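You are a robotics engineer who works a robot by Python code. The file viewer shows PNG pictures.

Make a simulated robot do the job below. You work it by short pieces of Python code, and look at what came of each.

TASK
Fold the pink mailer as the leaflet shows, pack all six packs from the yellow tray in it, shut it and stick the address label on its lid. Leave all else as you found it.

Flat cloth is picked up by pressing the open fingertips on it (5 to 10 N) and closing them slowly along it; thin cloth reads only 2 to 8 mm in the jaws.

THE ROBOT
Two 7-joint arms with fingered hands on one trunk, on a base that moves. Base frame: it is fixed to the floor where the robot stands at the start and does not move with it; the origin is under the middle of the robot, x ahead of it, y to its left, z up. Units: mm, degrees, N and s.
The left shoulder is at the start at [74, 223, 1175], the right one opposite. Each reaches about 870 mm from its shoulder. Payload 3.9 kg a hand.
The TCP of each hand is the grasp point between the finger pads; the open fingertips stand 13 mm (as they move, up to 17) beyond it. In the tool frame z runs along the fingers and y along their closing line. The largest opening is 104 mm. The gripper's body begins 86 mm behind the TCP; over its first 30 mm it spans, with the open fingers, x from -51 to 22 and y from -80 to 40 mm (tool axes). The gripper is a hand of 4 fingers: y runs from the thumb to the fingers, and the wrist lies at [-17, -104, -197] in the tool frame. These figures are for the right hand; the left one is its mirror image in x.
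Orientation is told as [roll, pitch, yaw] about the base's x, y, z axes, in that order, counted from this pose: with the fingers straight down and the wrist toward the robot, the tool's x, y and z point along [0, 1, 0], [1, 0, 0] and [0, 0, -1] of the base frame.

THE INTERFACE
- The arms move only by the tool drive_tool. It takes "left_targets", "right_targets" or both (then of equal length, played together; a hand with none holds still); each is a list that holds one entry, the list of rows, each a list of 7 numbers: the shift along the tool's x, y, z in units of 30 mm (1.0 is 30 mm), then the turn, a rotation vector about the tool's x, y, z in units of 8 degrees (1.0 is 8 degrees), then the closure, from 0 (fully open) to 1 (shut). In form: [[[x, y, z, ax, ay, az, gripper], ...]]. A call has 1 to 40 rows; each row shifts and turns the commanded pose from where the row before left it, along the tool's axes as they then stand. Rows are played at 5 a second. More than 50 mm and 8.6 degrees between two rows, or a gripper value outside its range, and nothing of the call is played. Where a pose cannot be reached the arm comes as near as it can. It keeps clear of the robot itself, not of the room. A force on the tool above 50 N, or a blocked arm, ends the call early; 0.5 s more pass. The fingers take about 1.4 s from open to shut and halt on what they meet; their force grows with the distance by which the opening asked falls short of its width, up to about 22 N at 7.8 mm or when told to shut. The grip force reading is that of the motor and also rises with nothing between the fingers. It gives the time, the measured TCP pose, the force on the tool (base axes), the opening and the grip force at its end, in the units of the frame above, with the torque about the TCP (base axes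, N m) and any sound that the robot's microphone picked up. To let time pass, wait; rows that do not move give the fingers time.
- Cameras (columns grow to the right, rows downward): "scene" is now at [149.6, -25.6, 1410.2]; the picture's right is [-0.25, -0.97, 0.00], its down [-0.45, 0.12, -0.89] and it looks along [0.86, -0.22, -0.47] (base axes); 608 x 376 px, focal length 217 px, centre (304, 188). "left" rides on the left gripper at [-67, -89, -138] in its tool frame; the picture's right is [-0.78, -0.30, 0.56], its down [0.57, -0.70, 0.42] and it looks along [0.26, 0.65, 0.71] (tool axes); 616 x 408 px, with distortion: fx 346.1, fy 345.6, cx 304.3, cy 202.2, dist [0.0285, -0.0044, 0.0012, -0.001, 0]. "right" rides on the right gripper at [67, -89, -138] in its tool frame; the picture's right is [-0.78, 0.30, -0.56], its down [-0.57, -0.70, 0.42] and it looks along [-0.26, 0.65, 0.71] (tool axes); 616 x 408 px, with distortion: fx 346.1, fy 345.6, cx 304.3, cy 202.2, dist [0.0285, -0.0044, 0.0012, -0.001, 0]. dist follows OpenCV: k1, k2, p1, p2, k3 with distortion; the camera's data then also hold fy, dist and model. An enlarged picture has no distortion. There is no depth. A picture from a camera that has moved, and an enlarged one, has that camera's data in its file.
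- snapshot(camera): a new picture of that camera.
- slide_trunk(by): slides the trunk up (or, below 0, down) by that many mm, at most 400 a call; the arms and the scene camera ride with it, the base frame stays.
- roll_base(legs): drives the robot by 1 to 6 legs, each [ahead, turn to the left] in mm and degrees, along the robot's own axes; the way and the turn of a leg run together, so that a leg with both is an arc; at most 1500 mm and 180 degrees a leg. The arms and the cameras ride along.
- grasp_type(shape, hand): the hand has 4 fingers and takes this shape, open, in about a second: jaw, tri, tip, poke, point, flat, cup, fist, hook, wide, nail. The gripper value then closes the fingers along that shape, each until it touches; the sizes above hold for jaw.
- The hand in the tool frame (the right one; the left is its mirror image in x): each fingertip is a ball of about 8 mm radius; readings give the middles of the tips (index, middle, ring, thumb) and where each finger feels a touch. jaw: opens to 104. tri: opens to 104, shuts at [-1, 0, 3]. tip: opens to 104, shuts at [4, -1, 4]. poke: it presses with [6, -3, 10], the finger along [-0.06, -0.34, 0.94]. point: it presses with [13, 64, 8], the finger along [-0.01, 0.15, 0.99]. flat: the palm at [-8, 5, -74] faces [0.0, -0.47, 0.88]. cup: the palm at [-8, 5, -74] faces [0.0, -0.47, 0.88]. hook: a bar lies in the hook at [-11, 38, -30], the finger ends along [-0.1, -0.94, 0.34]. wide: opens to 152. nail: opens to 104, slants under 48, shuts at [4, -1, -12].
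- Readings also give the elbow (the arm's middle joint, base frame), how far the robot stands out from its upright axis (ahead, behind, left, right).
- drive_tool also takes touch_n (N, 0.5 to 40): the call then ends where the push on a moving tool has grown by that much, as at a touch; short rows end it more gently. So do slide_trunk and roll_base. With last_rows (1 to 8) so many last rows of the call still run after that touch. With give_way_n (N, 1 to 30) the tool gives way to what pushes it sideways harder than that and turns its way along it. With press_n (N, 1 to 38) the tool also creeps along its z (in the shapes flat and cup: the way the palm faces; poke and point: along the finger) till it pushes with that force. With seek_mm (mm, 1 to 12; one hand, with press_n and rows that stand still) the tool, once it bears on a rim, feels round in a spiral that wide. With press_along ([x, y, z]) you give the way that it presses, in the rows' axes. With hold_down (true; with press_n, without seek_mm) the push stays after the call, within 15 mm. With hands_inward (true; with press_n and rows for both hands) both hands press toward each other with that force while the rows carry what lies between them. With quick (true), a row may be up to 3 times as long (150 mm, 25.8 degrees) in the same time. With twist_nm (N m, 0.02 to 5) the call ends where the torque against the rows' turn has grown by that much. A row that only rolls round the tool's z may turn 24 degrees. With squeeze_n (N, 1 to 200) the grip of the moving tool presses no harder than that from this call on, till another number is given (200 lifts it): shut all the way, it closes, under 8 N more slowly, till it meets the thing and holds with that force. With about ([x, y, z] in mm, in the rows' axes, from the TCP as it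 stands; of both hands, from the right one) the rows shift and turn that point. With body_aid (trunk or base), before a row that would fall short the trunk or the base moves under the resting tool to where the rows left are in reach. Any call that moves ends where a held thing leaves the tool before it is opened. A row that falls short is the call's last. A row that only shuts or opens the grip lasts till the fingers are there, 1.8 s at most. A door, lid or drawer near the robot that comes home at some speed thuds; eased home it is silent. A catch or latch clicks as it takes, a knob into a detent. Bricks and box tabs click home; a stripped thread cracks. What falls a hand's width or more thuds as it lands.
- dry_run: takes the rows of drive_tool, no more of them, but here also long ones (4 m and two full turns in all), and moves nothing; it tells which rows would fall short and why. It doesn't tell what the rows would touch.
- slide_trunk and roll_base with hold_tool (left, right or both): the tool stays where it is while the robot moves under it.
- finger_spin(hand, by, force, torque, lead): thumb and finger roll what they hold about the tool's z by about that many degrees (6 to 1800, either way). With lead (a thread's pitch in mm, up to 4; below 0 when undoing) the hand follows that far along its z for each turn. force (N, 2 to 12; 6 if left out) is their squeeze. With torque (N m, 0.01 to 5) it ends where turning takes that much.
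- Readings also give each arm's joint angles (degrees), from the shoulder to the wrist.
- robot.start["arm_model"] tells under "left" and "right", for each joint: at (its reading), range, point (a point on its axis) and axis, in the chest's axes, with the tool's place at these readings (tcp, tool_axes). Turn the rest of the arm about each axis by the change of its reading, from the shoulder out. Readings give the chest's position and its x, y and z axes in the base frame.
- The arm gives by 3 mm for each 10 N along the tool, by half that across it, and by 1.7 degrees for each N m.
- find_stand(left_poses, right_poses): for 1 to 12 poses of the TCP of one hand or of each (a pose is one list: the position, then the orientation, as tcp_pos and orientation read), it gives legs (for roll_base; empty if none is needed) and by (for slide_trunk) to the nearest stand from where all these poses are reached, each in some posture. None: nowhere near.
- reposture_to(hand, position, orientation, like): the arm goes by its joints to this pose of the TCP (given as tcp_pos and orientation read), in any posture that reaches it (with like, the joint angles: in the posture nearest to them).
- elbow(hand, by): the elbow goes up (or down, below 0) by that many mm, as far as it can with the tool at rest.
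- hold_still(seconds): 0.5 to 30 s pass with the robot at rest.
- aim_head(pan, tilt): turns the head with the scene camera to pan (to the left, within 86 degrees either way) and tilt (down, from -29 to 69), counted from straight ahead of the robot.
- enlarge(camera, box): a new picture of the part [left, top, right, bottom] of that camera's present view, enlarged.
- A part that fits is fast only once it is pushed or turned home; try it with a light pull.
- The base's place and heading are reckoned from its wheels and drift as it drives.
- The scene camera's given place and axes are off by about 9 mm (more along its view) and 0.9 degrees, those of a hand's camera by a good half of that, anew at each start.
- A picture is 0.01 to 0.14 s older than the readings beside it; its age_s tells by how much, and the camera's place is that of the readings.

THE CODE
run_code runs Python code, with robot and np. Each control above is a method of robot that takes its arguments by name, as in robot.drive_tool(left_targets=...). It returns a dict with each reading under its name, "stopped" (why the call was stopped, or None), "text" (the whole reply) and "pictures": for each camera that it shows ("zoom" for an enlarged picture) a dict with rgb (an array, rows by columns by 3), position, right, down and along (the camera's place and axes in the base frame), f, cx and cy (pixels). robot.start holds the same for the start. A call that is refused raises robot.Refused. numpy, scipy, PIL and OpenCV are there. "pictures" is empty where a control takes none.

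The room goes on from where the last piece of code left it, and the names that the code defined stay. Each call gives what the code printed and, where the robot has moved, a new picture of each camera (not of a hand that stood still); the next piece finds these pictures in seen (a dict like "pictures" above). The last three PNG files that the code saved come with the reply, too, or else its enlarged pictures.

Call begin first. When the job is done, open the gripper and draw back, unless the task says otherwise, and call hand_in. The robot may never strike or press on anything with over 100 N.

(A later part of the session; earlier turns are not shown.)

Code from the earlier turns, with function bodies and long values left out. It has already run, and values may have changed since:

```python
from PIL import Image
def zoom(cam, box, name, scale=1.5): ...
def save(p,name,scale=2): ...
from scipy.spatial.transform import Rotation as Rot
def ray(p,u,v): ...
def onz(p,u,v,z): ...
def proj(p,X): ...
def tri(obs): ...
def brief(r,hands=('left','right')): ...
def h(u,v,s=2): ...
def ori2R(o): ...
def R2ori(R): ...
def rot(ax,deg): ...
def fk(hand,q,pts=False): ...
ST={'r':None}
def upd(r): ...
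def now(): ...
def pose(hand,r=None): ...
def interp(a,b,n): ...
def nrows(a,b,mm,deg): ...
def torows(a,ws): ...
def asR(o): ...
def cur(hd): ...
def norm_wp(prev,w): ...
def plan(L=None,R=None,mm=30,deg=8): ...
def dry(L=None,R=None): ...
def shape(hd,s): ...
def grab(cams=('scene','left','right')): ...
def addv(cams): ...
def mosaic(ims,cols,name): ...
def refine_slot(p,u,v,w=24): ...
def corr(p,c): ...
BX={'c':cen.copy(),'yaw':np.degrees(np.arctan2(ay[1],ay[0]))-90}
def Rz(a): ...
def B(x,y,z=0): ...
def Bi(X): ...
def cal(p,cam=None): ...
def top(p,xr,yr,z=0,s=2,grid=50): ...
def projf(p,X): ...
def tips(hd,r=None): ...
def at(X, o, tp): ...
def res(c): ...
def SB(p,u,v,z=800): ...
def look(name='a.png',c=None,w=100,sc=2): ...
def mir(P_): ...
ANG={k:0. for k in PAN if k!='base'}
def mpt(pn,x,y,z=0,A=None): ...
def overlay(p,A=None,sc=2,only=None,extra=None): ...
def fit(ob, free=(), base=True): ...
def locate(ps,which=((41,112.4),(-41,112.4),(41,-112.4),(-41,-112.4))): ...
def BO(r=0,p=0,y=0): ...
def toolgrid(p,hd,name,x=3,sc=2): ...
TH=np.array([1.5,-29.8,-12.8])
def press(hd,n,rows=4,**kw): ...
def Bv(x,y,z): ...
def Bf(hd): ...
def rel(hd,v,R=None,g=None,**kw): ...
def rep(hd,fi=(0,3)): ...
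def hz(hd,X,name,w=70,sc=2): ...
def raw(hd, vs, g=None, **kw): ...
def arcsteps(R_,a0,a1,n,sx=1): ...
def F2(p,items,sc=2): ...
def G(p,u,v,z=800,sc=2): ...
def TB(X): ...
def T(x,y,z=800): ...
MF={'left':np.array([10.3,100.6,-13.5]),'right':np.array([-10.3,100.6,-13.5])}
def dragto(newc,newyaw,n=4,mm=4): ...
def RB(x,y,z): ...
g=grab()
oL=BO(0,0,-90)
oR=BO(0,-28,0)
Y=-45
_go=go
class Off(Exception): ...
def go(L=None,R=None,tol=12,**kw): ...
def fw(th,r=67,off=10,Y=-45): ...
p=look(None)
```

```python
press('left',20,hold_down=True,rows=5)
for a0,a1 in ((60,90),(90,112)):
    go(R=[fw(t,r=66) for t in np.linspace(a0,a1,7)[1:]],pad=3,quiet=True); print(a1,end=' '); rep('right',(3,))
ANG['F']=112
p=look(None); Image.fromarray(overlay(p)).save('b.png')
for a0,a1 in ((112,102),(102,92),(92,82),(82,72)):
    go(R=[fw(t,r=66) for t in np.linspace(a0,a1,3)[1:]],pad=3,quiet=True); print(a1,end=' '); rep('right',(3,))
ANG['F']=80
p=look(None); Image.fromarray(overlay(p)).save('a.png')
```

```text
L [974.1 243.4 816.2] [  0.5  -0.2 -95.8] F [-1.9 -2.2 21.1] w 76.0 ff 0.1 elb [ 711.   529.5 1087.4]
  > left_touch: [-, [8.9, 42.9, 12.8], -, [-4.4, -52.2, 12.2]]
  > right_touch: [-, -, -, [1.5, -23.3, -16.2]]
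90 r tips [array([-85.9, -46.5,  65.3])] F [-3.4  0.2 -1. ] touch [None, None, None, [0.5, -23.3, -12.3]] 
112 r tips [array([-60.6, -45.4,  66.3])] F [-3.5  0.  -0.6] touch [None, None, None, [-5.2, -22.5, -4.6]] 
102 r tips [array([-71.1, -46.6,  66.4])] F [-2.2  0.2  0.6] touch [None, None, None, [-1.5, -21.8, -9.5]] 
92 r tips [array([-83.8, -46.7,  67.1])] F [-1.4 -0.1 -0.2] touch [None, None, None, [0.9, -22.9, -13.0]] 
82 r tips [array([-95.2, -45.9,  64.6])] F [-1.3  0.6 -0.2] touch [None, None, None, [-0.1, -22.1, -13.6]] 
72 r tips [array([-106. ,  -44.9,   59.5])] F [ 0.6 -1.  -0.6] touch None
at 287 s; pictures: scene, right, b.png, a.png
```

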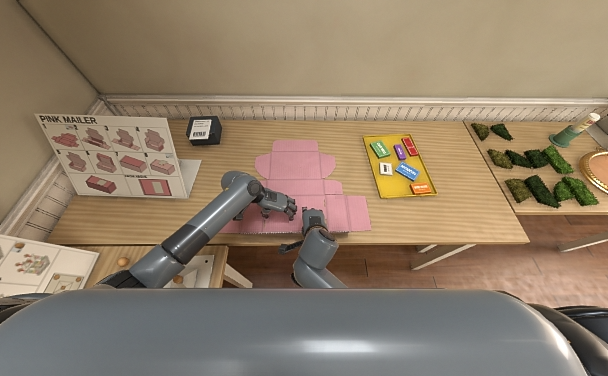

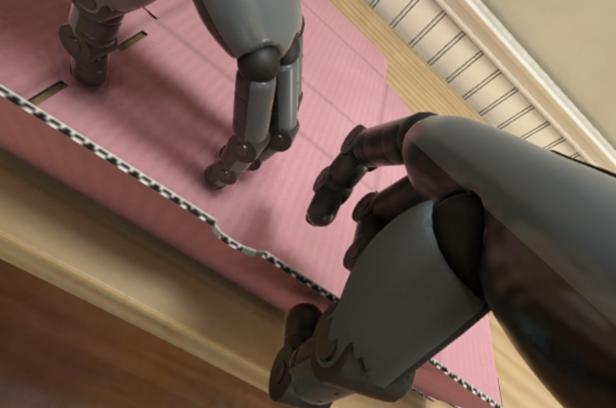

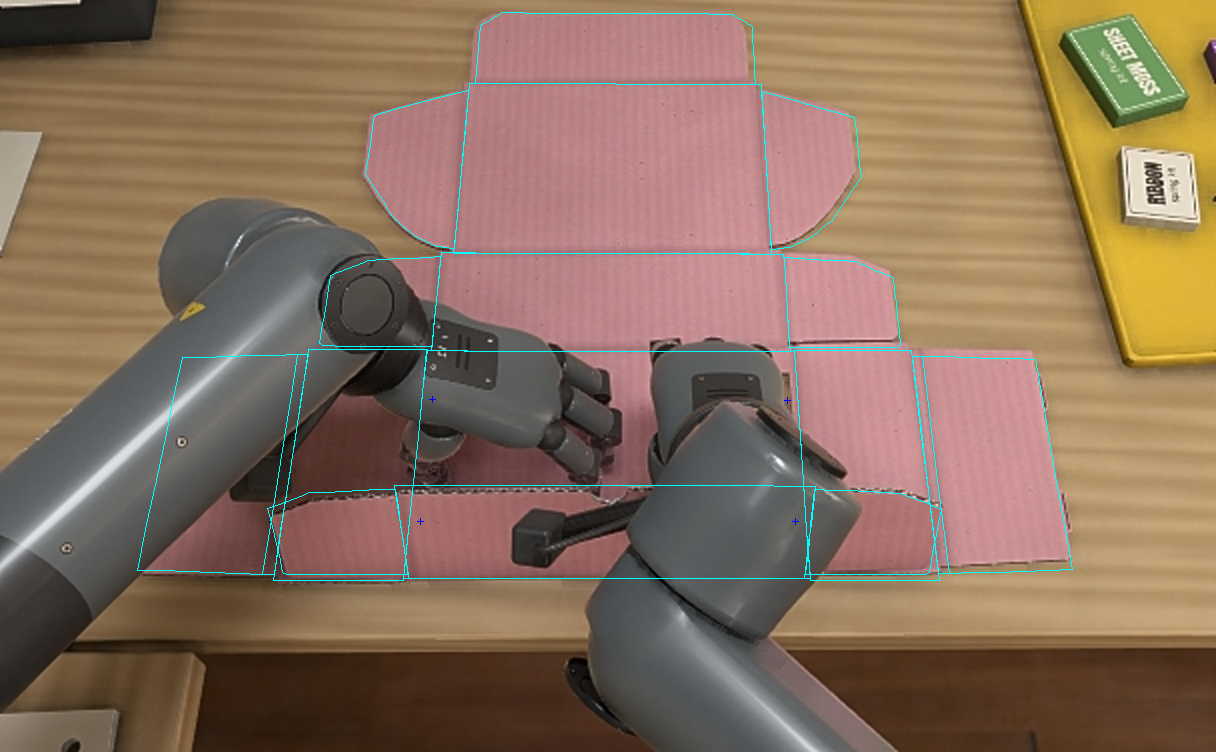

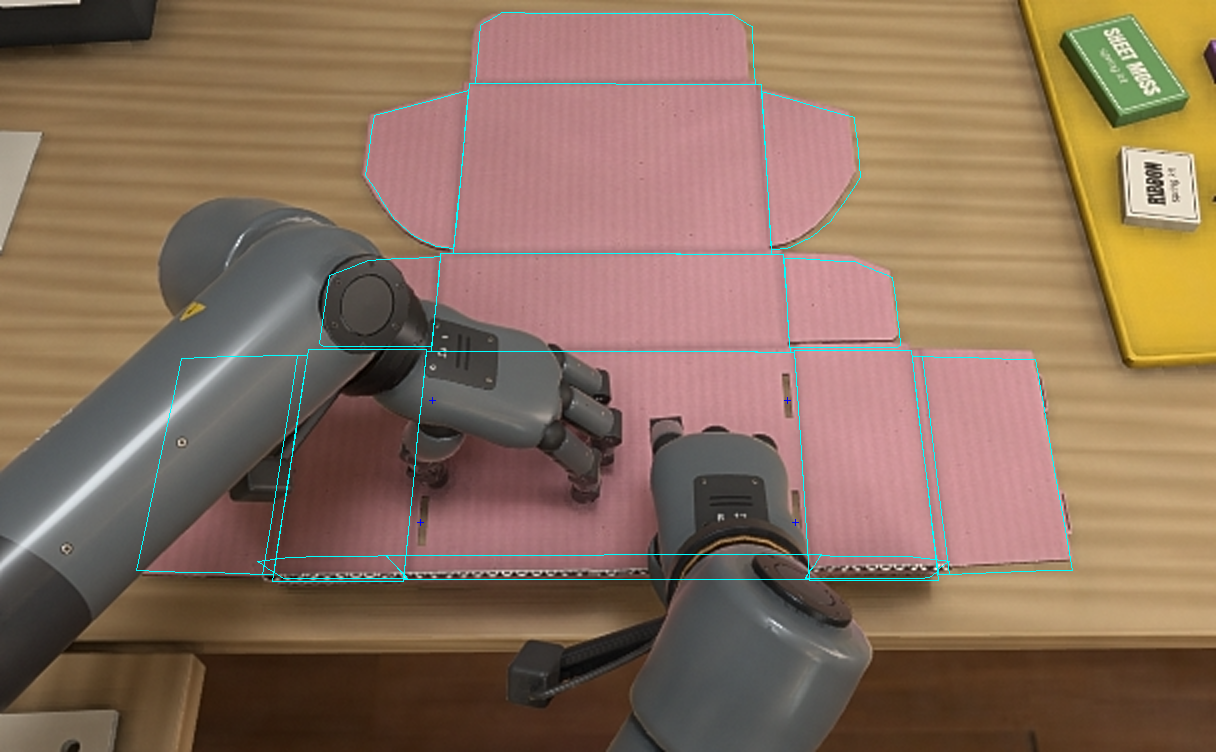

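```python
fit(F2(p,[((424,520),'base',(-41,112.4)),((788,395),'base',(41,-112.4)),((1031,351),'iR',(71,-275)),((1069,561),'iR',(-71,-275))]))
go(L=(pose('left')[0]+[0,0,30],),quiet=True)
oL=BO(0,0,-90)
go(L=(B(22,60,25),oL,0.3),quiet=True)
r=go(L=(B(22,60,0),),mm=2,touch_n=3,quiet=True)
press('left',20,hold_down=True,rows=7); rep('left',(0,1,3))
go(R=[fw(t,r=66) for t in np.linspace(72,112,9)[1:]],quiet=True); rep('right',(3,))
go(R=[fw(t,r=68) for t in np.linspace(112,126,4)[1:]],pad=5,quiet=True); rep('right',(3,))
ANG['F']=126
p=look(None); Image.fromarray(overlay(p)).save('b.png')
go(R=[fw(t,r=68) for t in np.linspace(126,70,9)[1:]],pad=3,quiet=True); rep('right',(3,))
ANG['F']=90
p=look(None); Image.fromarray(overlay(p)).save('a.png')
```

```text
fit: shift [ 2.6 -0.5  0.7] {} res [-1.4 -0.1 -0.9 -0.1  0.8  0.3  1.5 -0.5]
  off left [-1.1  1.1 -8.7] 0.9
L [1012.7  241.8  815.4] [  0.5  -0.4 -95.6] F [-3.7  3.1 21.2] w 74.1 ff 0.1 elb [ 743.2  514.1 1093.5]
  > left_touch: [-, [8.7, 43.5, 12.0], -, [-3.7, -52.7, 11.4]]
l tips [array([12.3, 15.9, 10. ]), array([33.6, 17.6, 10.1]), array([ 23.2, 105.9,   9.4])] F [-4.   2.7 21.2] touch [None, [8.7, 43.5, 12.0], None, [-3.7, -52.7, 11.4]] 
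r tips [array([-62.4, -46.7,  64.9])] F [-2.8  0.1 -1. ] touch [None, None, None, [-5.4, -24.1, -4.7]] 
r tips [array([-43.8, -48.6,  61.5])] F [-3.1  0.5  1.4] touch [None, None, None, [-5.1, -23.6, -5.6]] 
r tips [array([-108.4,  -44.7,   60. ])] F [-0.5 -0.4 -0.1] touch None
at 300 s; pictures: scene, left, b.png, a.png
```

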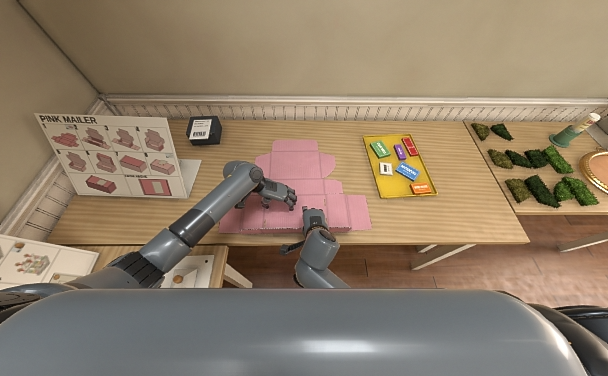

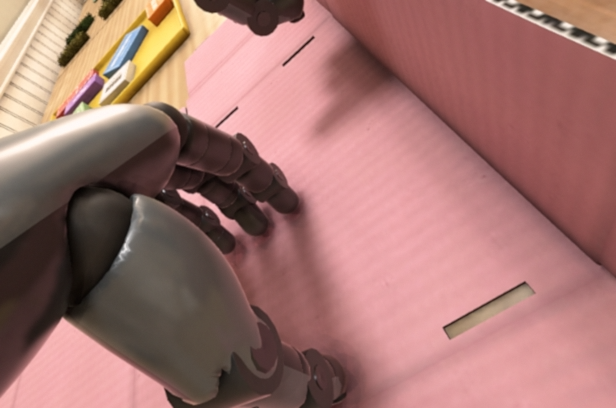

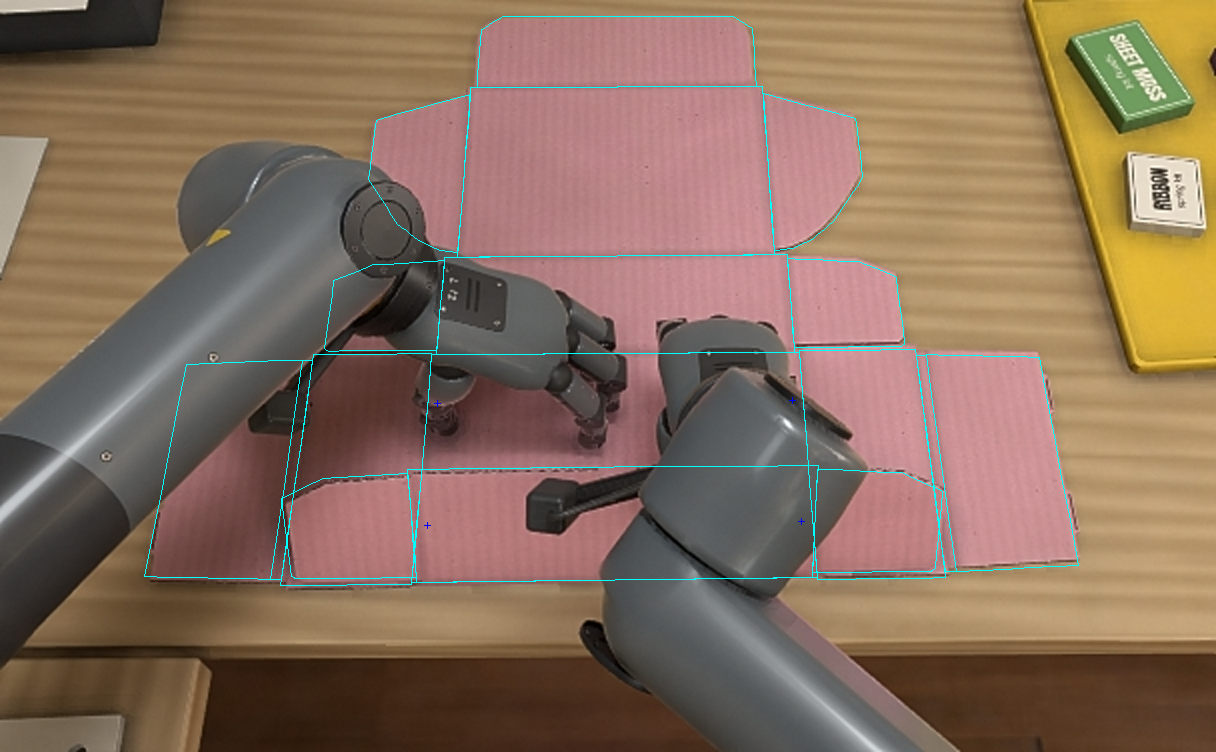

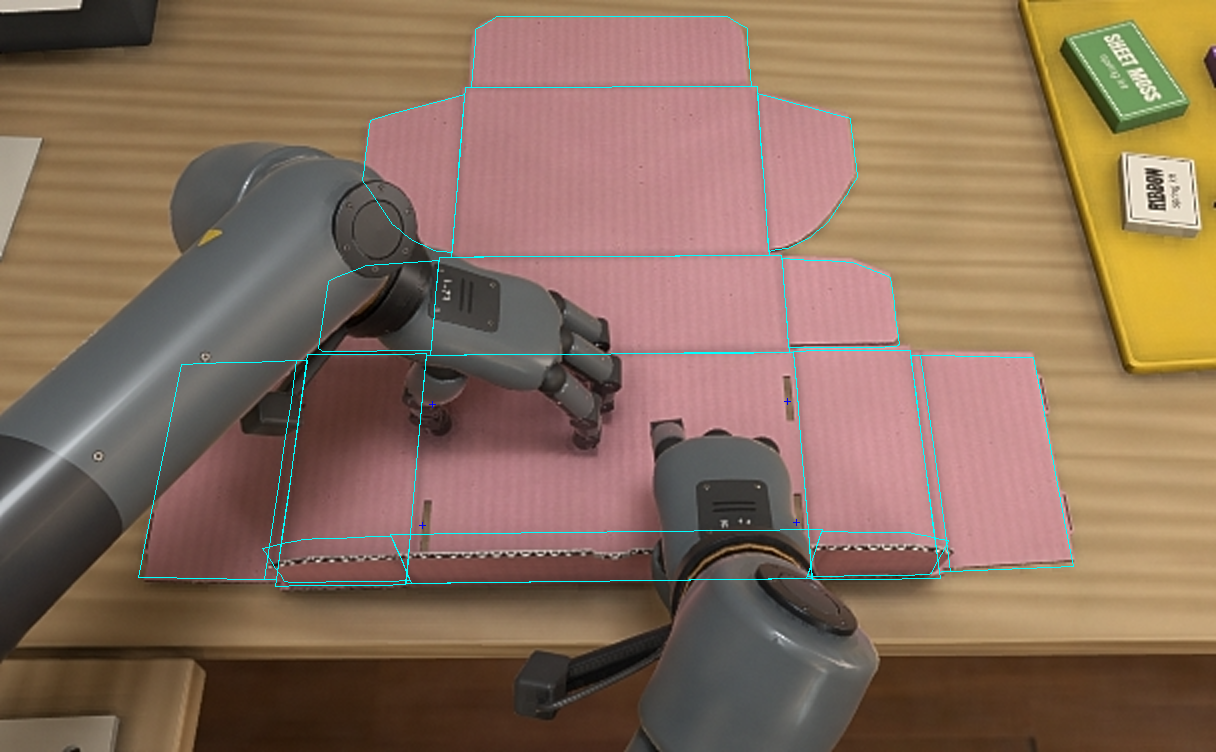

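```python
fit(F2(p,[((427,523),'base',(-41,112.4)),((789,397),'base',(41,-112.4)),((1033,352),'iR',(71,-275)),((1073,564),'iR',(-71,-275)),((139,580),'iL',(-71,275)),((393,557),'F',(-152,116)),((820,549),'F',(-152,-116))]),free=['F'])
go(R=[fw(t,r=68) for t in np.linspace(70,137,14)[1:]],pad=5,quiet=True); rep('right',(3,))
ANG['F']=137
p=look(None); Image.fromarray(overlay(p)).save('b.png')
go(R=[fw(t,r=68) for t in np.linspace(137,70,9)[1:]],pad=3,quiet=True); rep('right',(3,))
ANG['F']=90
p=look(None); Image.fromarray(overlay(p)).save('a.png')
robot.hold_still(seconds=20)
p=look(None); Image.fromarray(overlay(p)).save('c.png')
```

```text
fit: shift [ 0.9 -0.8  0.4] {'F': 80.4} res [-1.8  1.  -0.8  0.6 -0.   0.9  0.4 -1.3  0.6 -1.1 -1.2 -0.2  2.7  0. ]
r tips [array([-34.5, -46.8,  54.4])] F [-5.4 -0.4  4.2] touch [None, None, None, [-4.9, -24.1, -5.7]] 
r tips [array([-107.1,  -44.4,   61.7])] F [ 0.6 -1.3  4. ] touch [None, [-11.0, 3.5, -22.8], None, None]
at 326 s; pictures: scene, b.png, a.png, c.png
```

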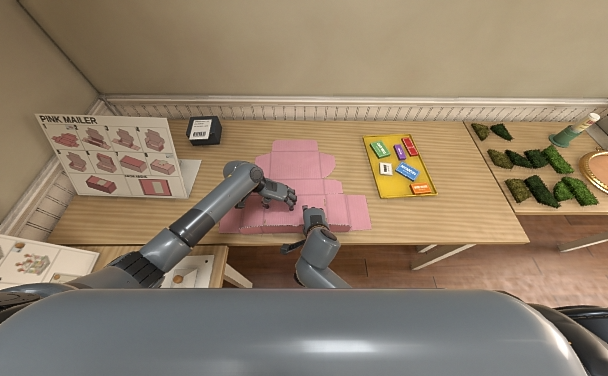

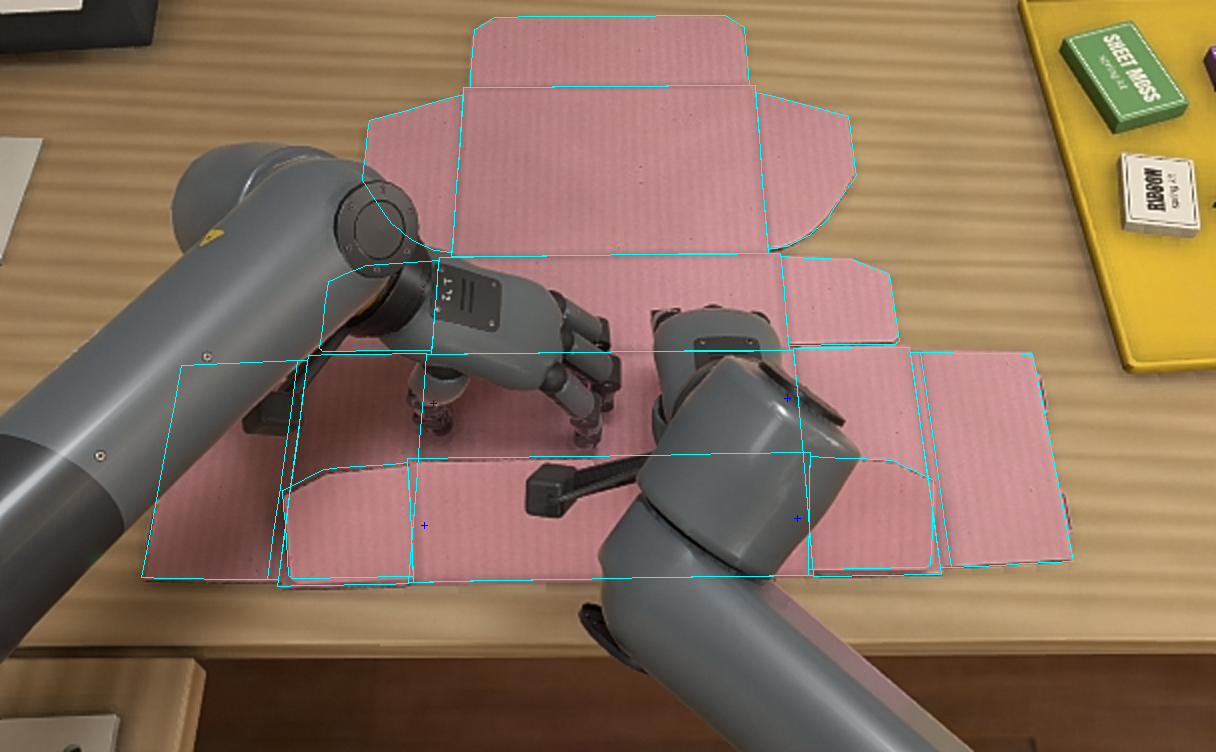

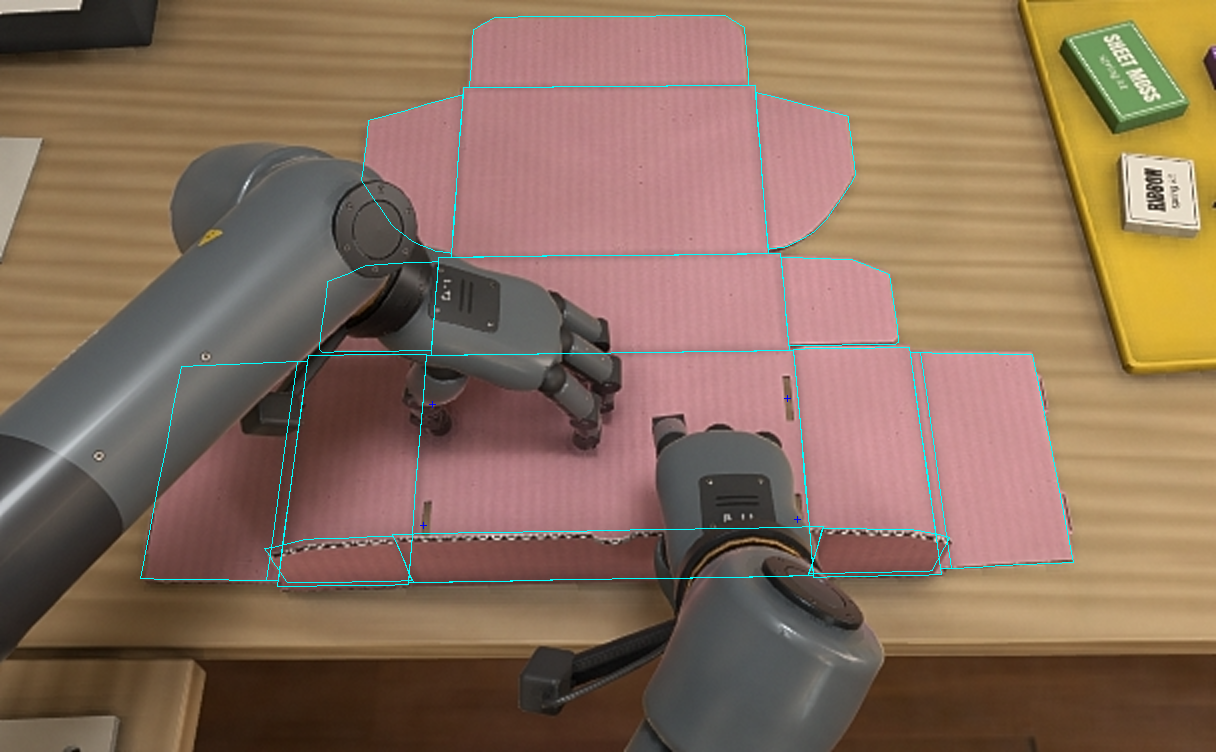

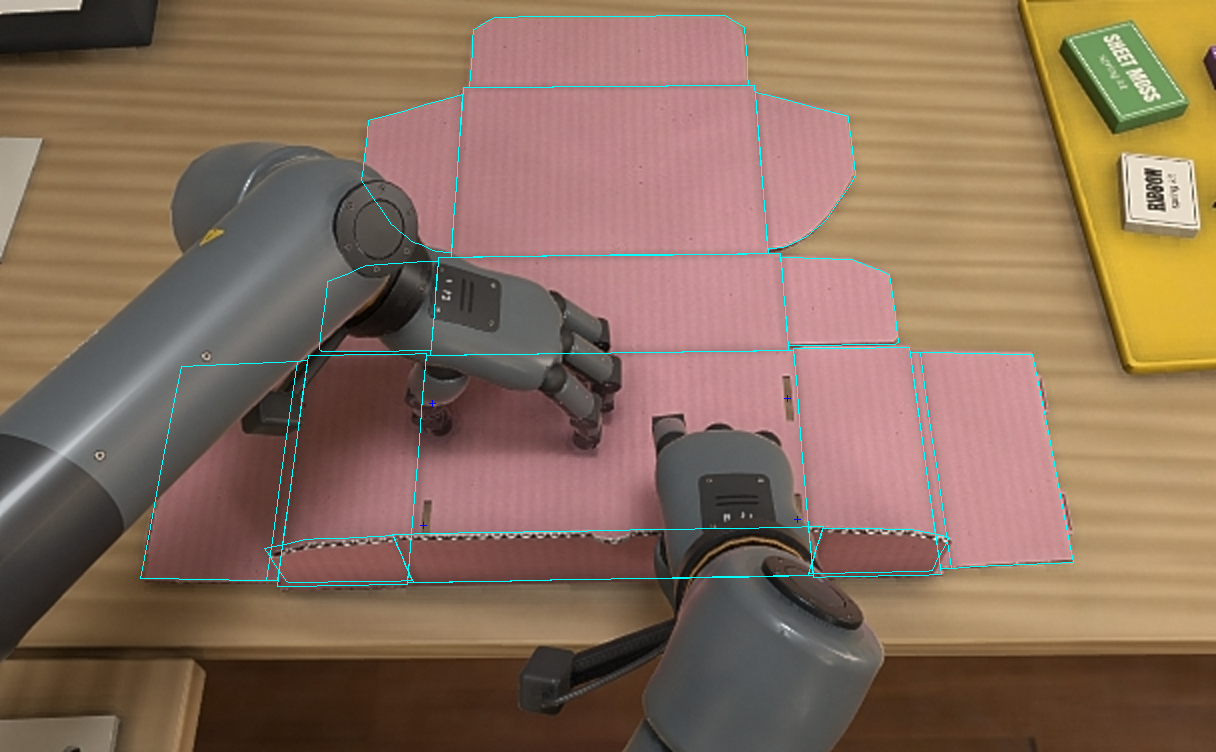

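```python
go(R=(pose('right')[0]+Bv(0,0,45),),quiet=True)
go(L=(pose('left')[0]+Bv(0,0,60),),quiet=True)
go(L=(B(20,150,200),BO(0,0,-80)),R=(B(-40,-180,200),BO(0,0,45)),mm=20,deg=6)
p=look(None); Image.fromarray(overlay(p)).save('a.png')
g=grab(); Image.fromarray(overlay(cal(g['left']))).save('b.png')
```

```text
off left [ -0.7   0.9 -12.1] 0.8
time: 328.2
left_tcp_pos: [1012.6, 242.2, 863.1]
left_orientation: [0.3, 0.1, -95.5]
left_ft_force: [0.0, 0.2, -0.3]
left_torque: [0.02, 0.01, -0.01]
left_width: 73.5
left_finger_force: 0.1
left_shape: jaw
left_fingertips: [[-10.2, 44.2, 3.6], [11.4, 45.3, 3.8], [33.7, 43.3, 0.3], [0.0, -45.0, 3.5]]
left_joint angles: [14.6, 25.4, -33.3, 95.9, 59.2, -71.0, -56.6]
left_elbow: [743.6, 528.4, 1099.5]
right_tcp_pos: [907.4, 142.6, 896.8]
right_orientation: [0.0, -4.5, -5.0]
right_ft_force: [-0.1, -0.6, 0.2]
right_torque: [0.02, -0.01, 0.0]
right_width: 41.8
right_finger_force: 0.0
right_shape: nail
right_fingertips: [[10.3, 28.6, -12.1], [-10.9, -3.6, -45.7], [-29.5, -7.5, -54.2], [1.5, -29.1, -12.7]]
right_joint angles: [-16.3, 17.5, -52.4, 114.6, -34.8, -64.5, 55.5]
right_elbow: [502.5, -57.6, 1075.7]
left joints allow a turn about the tool's z of: [160.0, -80.0]
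trunk travel left (down, up): [-804.0, 136.0]
robot x, y, heading: [533.7, 221.3, -6.4]
stands out: [535.0, 235.0, 405.0, 355.0]
chest position: [534.8, 222.9, 1351.1]
chest axes: [[0.9937, -0.1119, 0.0001], [0.1119, 0.9937, 0.0], [-0.0001, 0.0, 1.0]]
head pan, tilt: [0.0, 58.0]
Traceback (most recent call last):
  File "code45", line 3, in <module>
    go(L=(pose('left')[0]+Bv(0,0,60),),quiet=True)
    ~~^^^^^^^^^^^^^^^^^^^^^^^^^^^^^^^^^^^^^^^^^^^^
  File "code39", line 11, in go
    if (e>tol and 'press_n' not in kw) or ea>5: print(r['text']); raise Off(k)
                                                                  ^^^^^^^^^^^^
Off: left
at 328 s; pictures: scene, right, left
```

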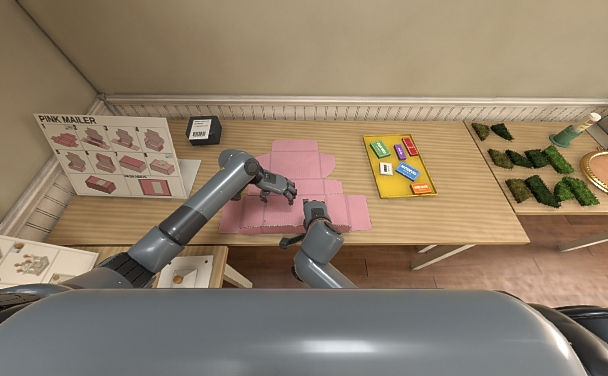

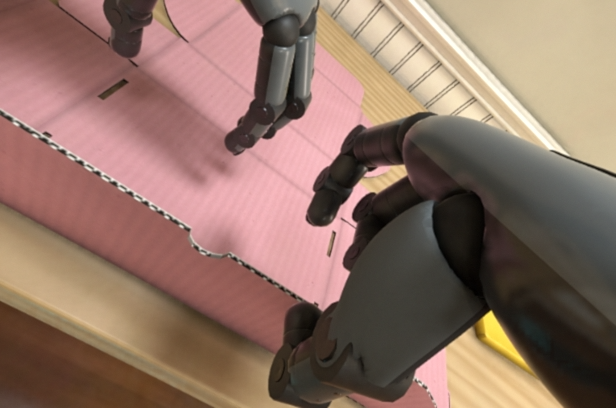

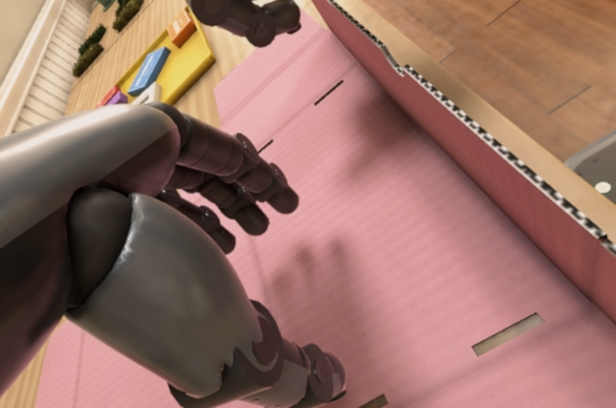

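```python
def lift(hd,dz=60,dx=0,dy=0): return go(**{hd[0].upper():(pose(hd)[0]+Bv(dx,dy,dz),)},quiet=True,tol=25)
go(L=(B(20,150,200),BO(0,0,-80)),R=(B(-40,-180,200),BO(0,0,45)),mm=20,deg=6)
p=look(None); Image.fromarray(overlay(p)).save('a.png')
g=grab(); gl=cal(g['left']); Image.fromarray(overlay(gl)).save('b.png')
```

```text
L [1019.2  329.8 1004.2] [ -0.4   0.  -85.1] F [-0.6  0.6 -0.5] w 74.0 ff 0.1 elb [ 724.9  595.3 1124.3]
R [ 930.2    9.8 1001.4] [ 0.2  0.  40. ] F [-0.3 -0.2  0.7] w 41.8 ff 0.0 elb [ 558.9 -249.8 1199.6]
at 331 s; pictures: scene, right, left, a.png, b.png
```

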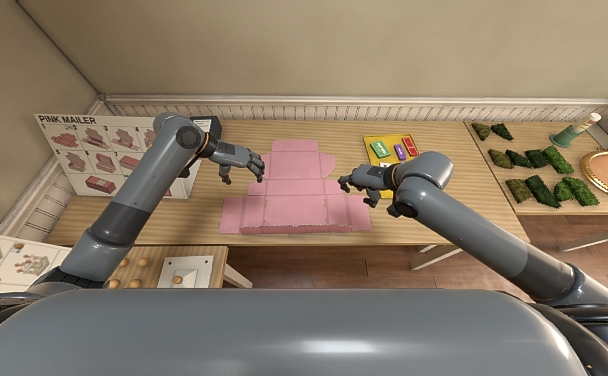

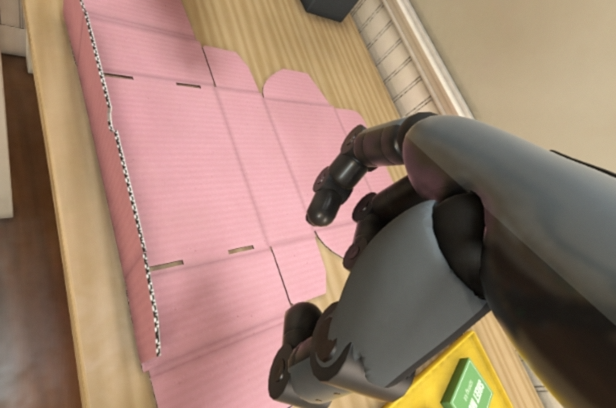

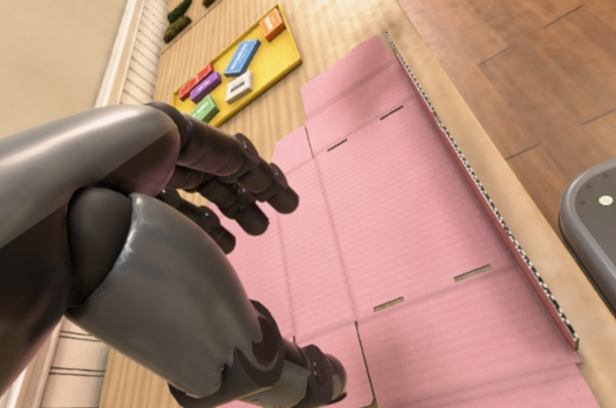

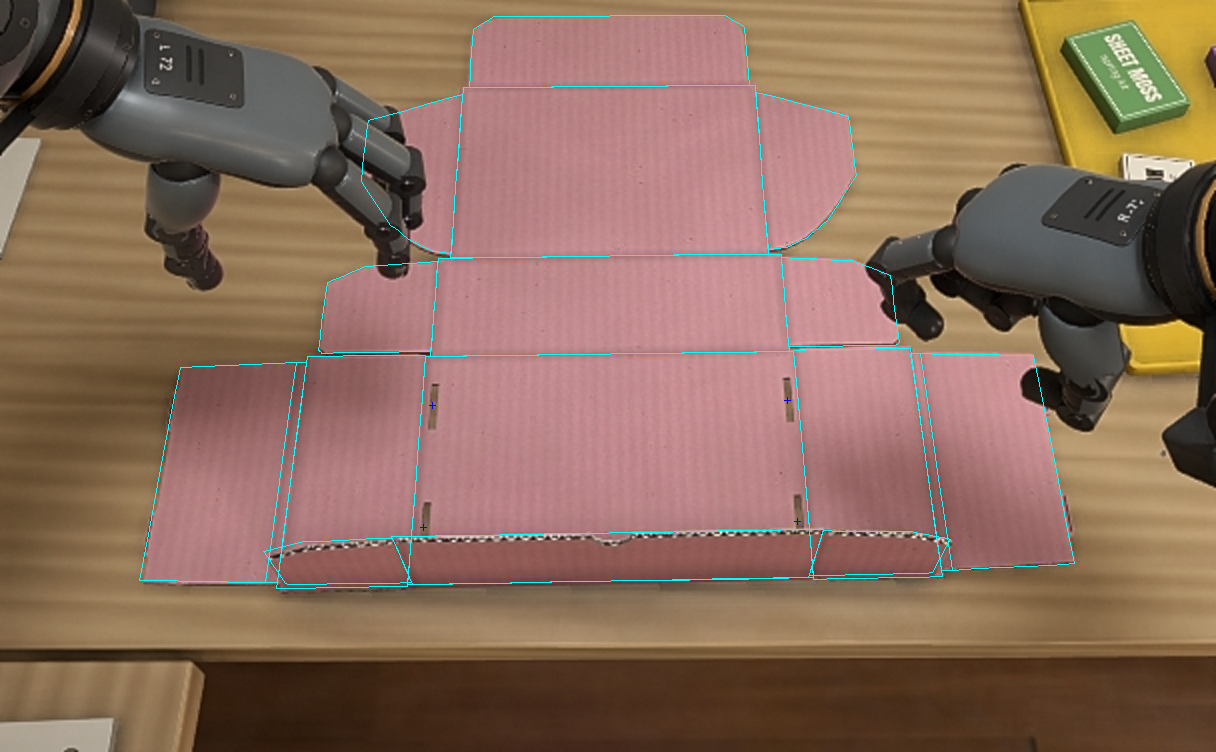

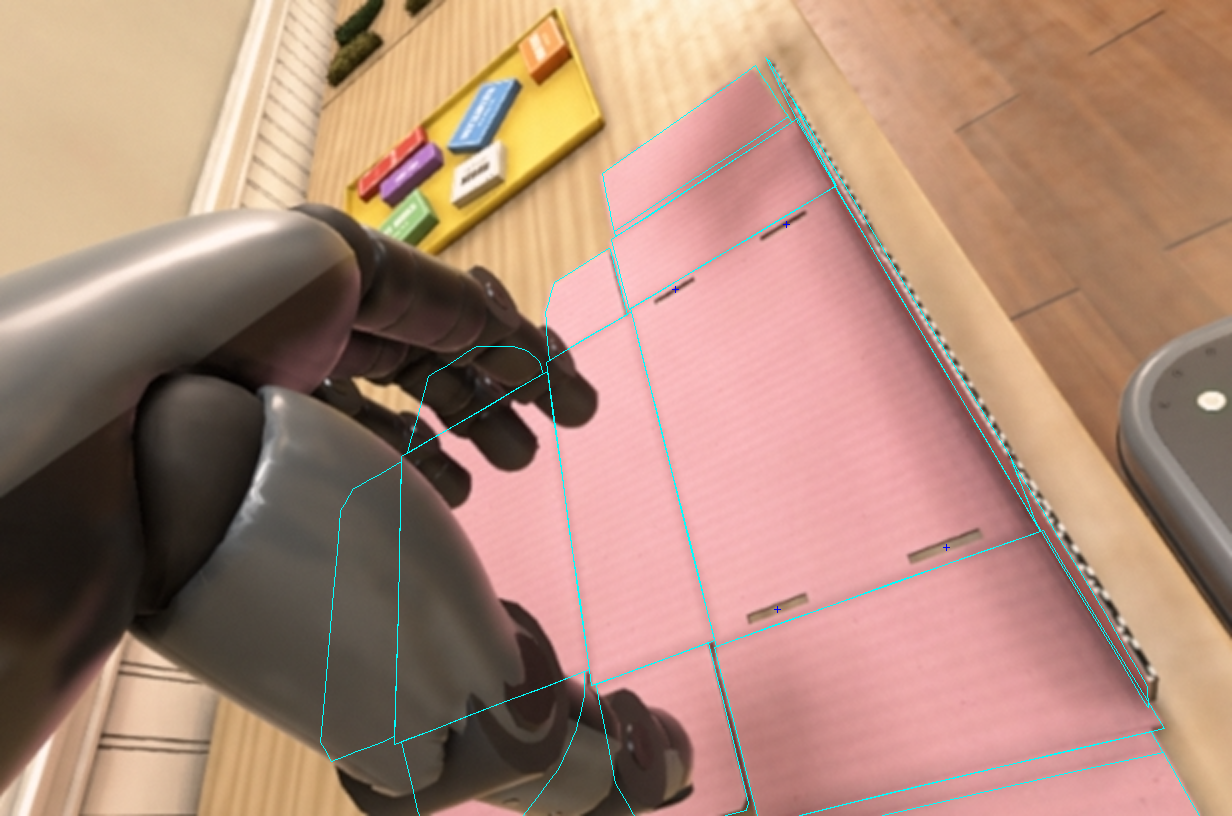

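```python
ANG['F']=89
robot.aim_head(pan=0,tilt=40)
go(L=(B(-100,150,250),BO(0,25,-90)),mm=20,deg=6)
g=grab(); q=cal(g['left']); save(q,'a.png'); save(g['scene'],'b.png')
x0,y0,h0=ST['r']['robot x, y, heading']
robot.aim_head(pan=0,tilt=58);
```

```text
L [ 900.5  341.8 1049.4] [  0.6  25.3 -94.8] F [ 0.1  0.2 -0.3] w 74.0 ff 0.3 elb [ 731.4  620.3 1151.9]
at 335 s; pictures: scene, left, a.png, b.png
```

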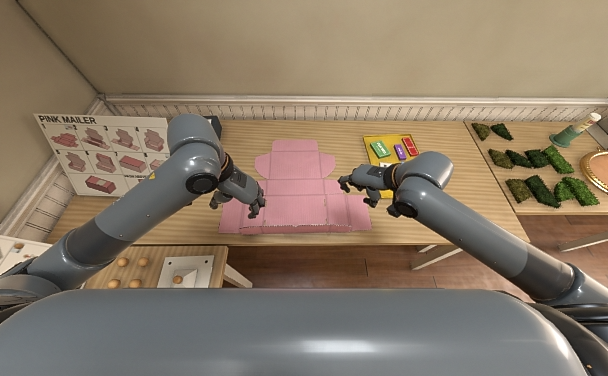

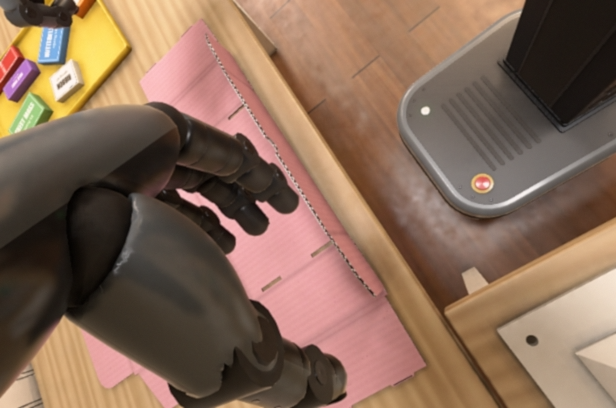

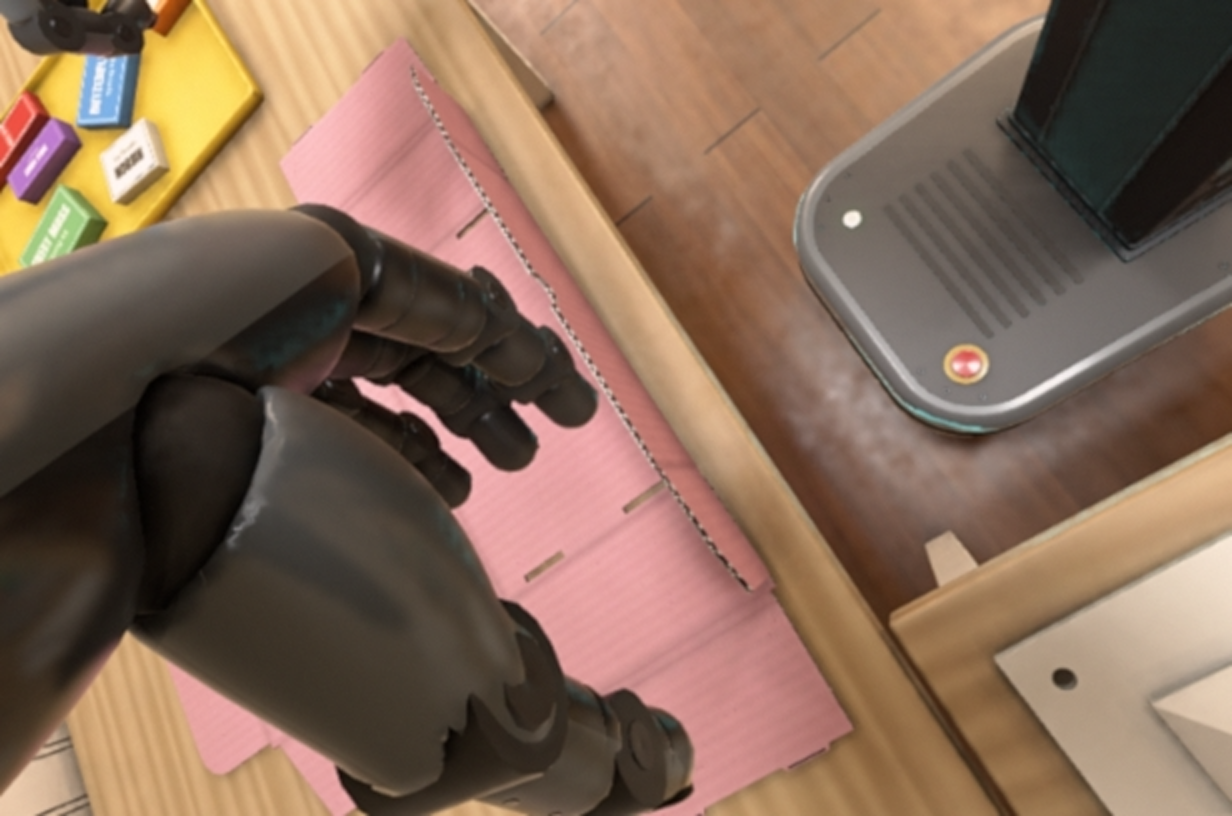

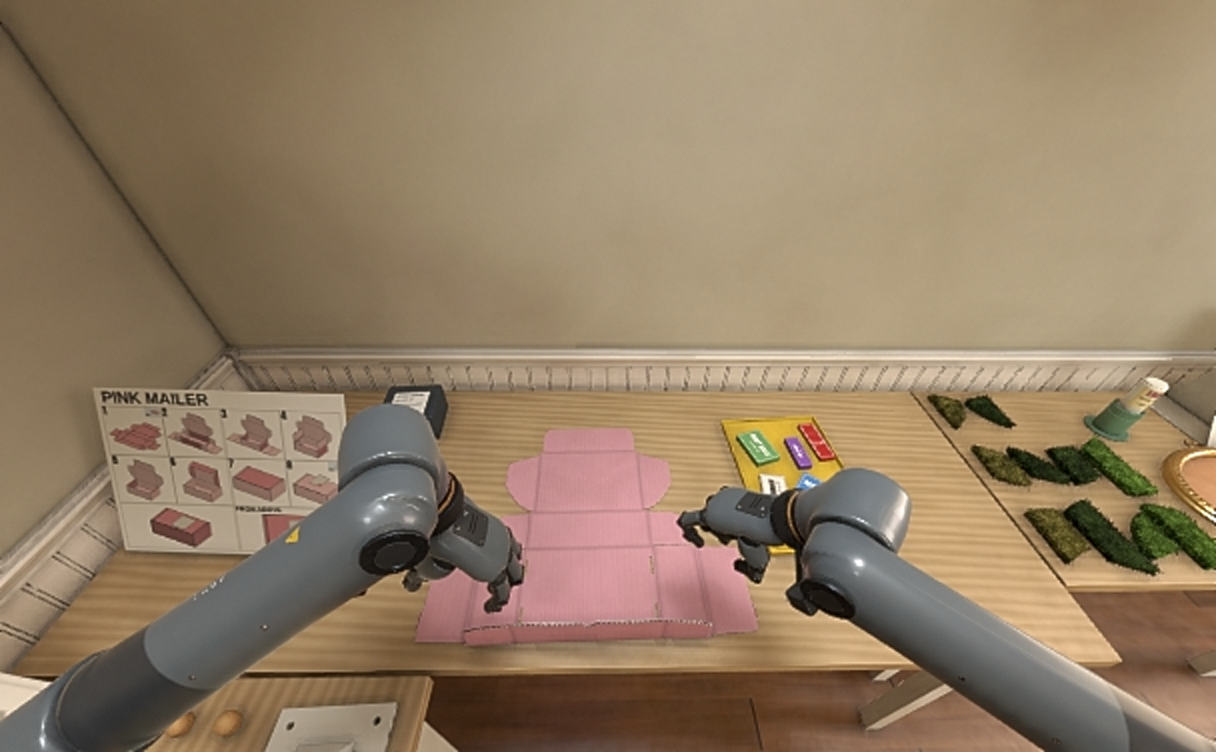

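```python
go(L=(B(-100,80,200),BO(0,0,-30),0.3),R=(B(-40,-230,200),BO(0,0,45)),mm=20,deg=6)
r=upd(robot.roll_base(legs=[[80,0]])); r=upd(robot.slide_trunk(by=-45)); brief(r); print(r['robot x, y, heading'])
robot.aim_head(pan=0,tilt=60)
shape('right','flat')
def fl(x,y,z,yaw=90,pit=-18,roll=0,hd='right'):
    o=rot(Bv(0,1,0),roll)@BO(0,pit,yaw); return (at(B(x,y,z),o,MF[hd]),o,0)
dry(R=[fl(215,-210,60,80),fl(215,-210,9,80),fl(225,-60,9,80),fl(200,-60,60,90),fl(130,-50,62,105),fl(60,-50,58,110)])
dry(L=[(B(-77,0,130),BO(0,0,0)),(B(-77,0,45),BO(0,0,0)),(B(-37,0,175),BO(0,15,0))])
p=look(None,w=115); Image.fromarray(overlay(p)).save('a.png')
```

```text
L [ 891.4  275.1 1006.1] [  0.3   1.3 -38.1] F [-0.4 -0.6 -0.3] w 74.1 ff 0.1 elb [ 536.1  499.7 1081.9]
R [ 922.8  -42.6 1003.2] [ 0.3  0.  40. ] F [ 0.3  0.  -0.2] w 41.8 ff 0.0 elb [ 535.4 -269.3 1234.4]
  > left hand out of reach, approached as far as the arm can: row 11 (row 11: the arm would meet the robot's body; short by 4.0 mm and 3.0 degrees)
  off left [-1.5  3.3  4.1] 3.3
L [969.7 266.3 963.8] [  0.5   1.1 -38.1] F [ 0.4 -0.3 -0.4] w 74.1 ff 0.0 elb [ 614.   493.  1042.1]
R [1001.   -51.1  959.2] [ 0.  -0.1 40. ] F [ 0.1 -0.3 -0.2] w 41.8 ff 0.0 elb [ 612.2 -277.9 1192.6]
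[614.0, 217.0, -6.8]
right hand would fall short: row 2 (row 2: the arm is stretched; short by 23.0 mm and 0.0 degrees; another posture of the arm reaches the last pose; with body_aid the robot looks for a place from which the rows are in reach)
right fingertips at the last pose, as now bent (base frame): [[1019.0, 112.0, 866.0], [1043.0, 129.0, 864.0], [1072.0, 123.0, 857.0], [1001.0, 59.0, 874.0]]
left hand would fall short: row 1, 2 (row 1: the arm would meet the robot's body; short by 103.0 mm and 33.0 degrees; another posture of the arm reaches the last pose; with body_aid the robot looks for a place from which the rows are in reach)
left fingertips at the last pose, as now bent (base frame): [[989.0, 172.0, 961.0], [992.0, 193.0, 961.0], [994.0, 215.0, 965.0], [905.0, 190.0, 985.0]]
at 343 s; pictures: scene, right, left, a.png
```

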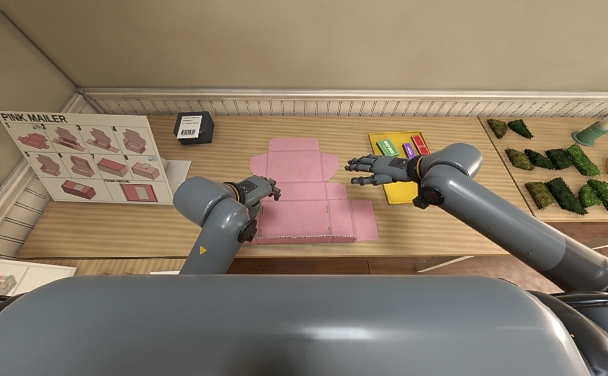

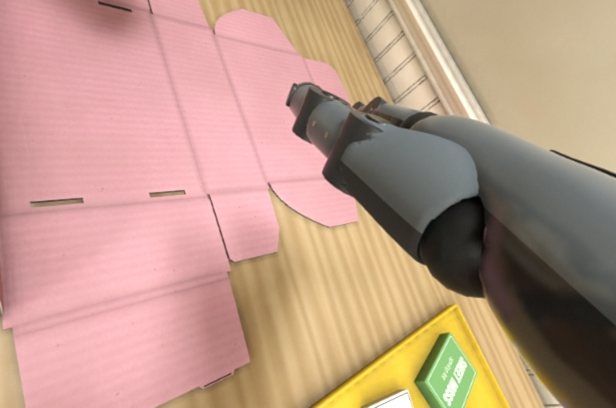

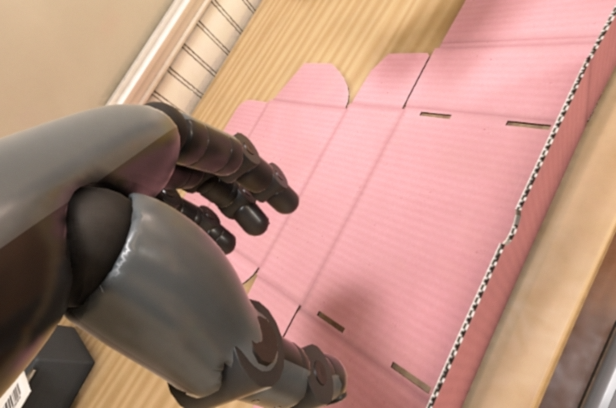

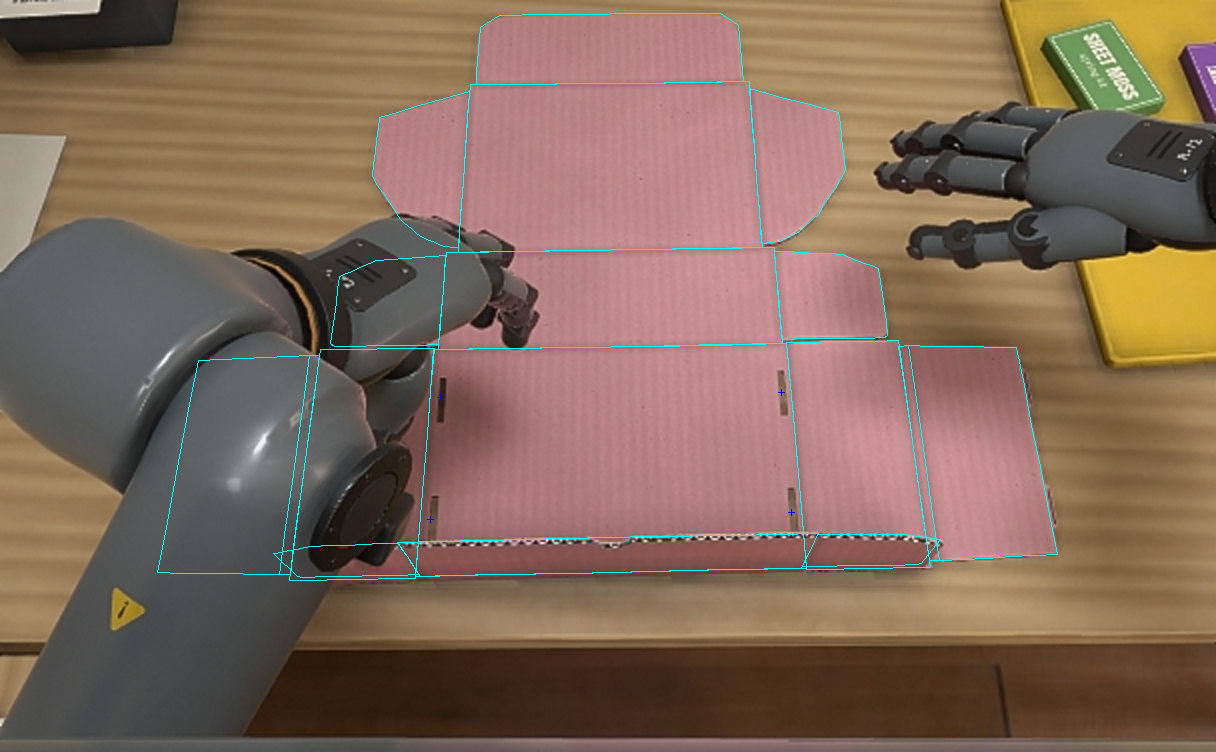

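```python
g=grab(); locate([cal(g['right']),p],which=((41,112.4),(41,-112.4))); print(BX)
r=upd(robot.elbow(hand='left',by=90)); brief(r,('left',)); print(r['left_joint angles'])
for ro in (0,-20,-35):
    print(ro); dry(L=[(B(-77,30,130),BO(ro,0,0)),(B(-77,0,45),BO(ro,0,0)),(B(-37,0,175),rot(Bv(0,1,0),15)@BO(ro,0,0))])
dry(R=[fl(215,-210,60,70),fl(215,-210,9,70),fl(235,-60,9,70),fl(200,-60,60,85),fl(130,-50,62,105),fl(60,-50,58,110)]);
```

```text
fit: shift [-1.2 -1.3  0.3] {} res [-0.2 -0.1  0.1  0.   0.1 -0.3]
{'c': array([984.2, 182. , 802. ]), 'yaw': np.float64(-4.785604402672487)}
L [970.1 266.3 963.4] [  0.3   1.2 -38.1] F [0.  0.  0.5] w 74.1 ff 0.0 elb [ 614.   493.  1042.1]
[-23.4, 14.9, -37.2, 143.3, -2.1, -80.2, 0.4]
0
left hand would fall short: row 1, 2 (row 1: the arm would meet the robot's body; short by 83.0 mm and 33.0 degrees; another posture of the arm reaches the last pose; with body_aid the robot looks for a place from which the rows are in reach)
left fingertips at the last pose, as now bent (base frame): [[988.0, 170.0, 961.0], [991.0, 192.0, 961.0], [993.0, 214.0, 965.0], [904.0, 188.0, 985.0]]
-20
left hand would fall short: row 1, 2 (row 1: the arm would meet the robot's body; short by 83.0 mm and 39.0 degrees; another posture of the arm reaches the last pose; with body_aid the robot looks for a place from which the rows are in reach)
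left fingertips at the last pose, as now bent (base frame): [[989.0, 169.0, 965.0], [990.0, 190.0, 958.0], [990.0, 212.0, 954.0], [904.0, 187.0, 986.0]]
-35
left hand would fall short: row 1, 2, 3 (row 1: the arm would meet the robot's body; short by 82.0 mm and 48.0 degrees; another posture of the arm reaches the last pose; with body_aid the robot looks for a place from which the rows are in reach)
left fingertips at the last pose, as now bent (base frame): [[990.0, 170.0, 968.0], [989.0, 188.0, 956.0], [988.0, 209.0, 947.0], [904.0, 187.0, 986.0]]
every row is in reach
right fingertips at the last pose, as now bent (base frame): [[1018.0, 111.0, 869.0], [1042.0, 129.0, 867.0], [1071.0, 128.0, 869.0], [1005.0, 63.0, 877.0]]
at 343 s; pictures: scene
```

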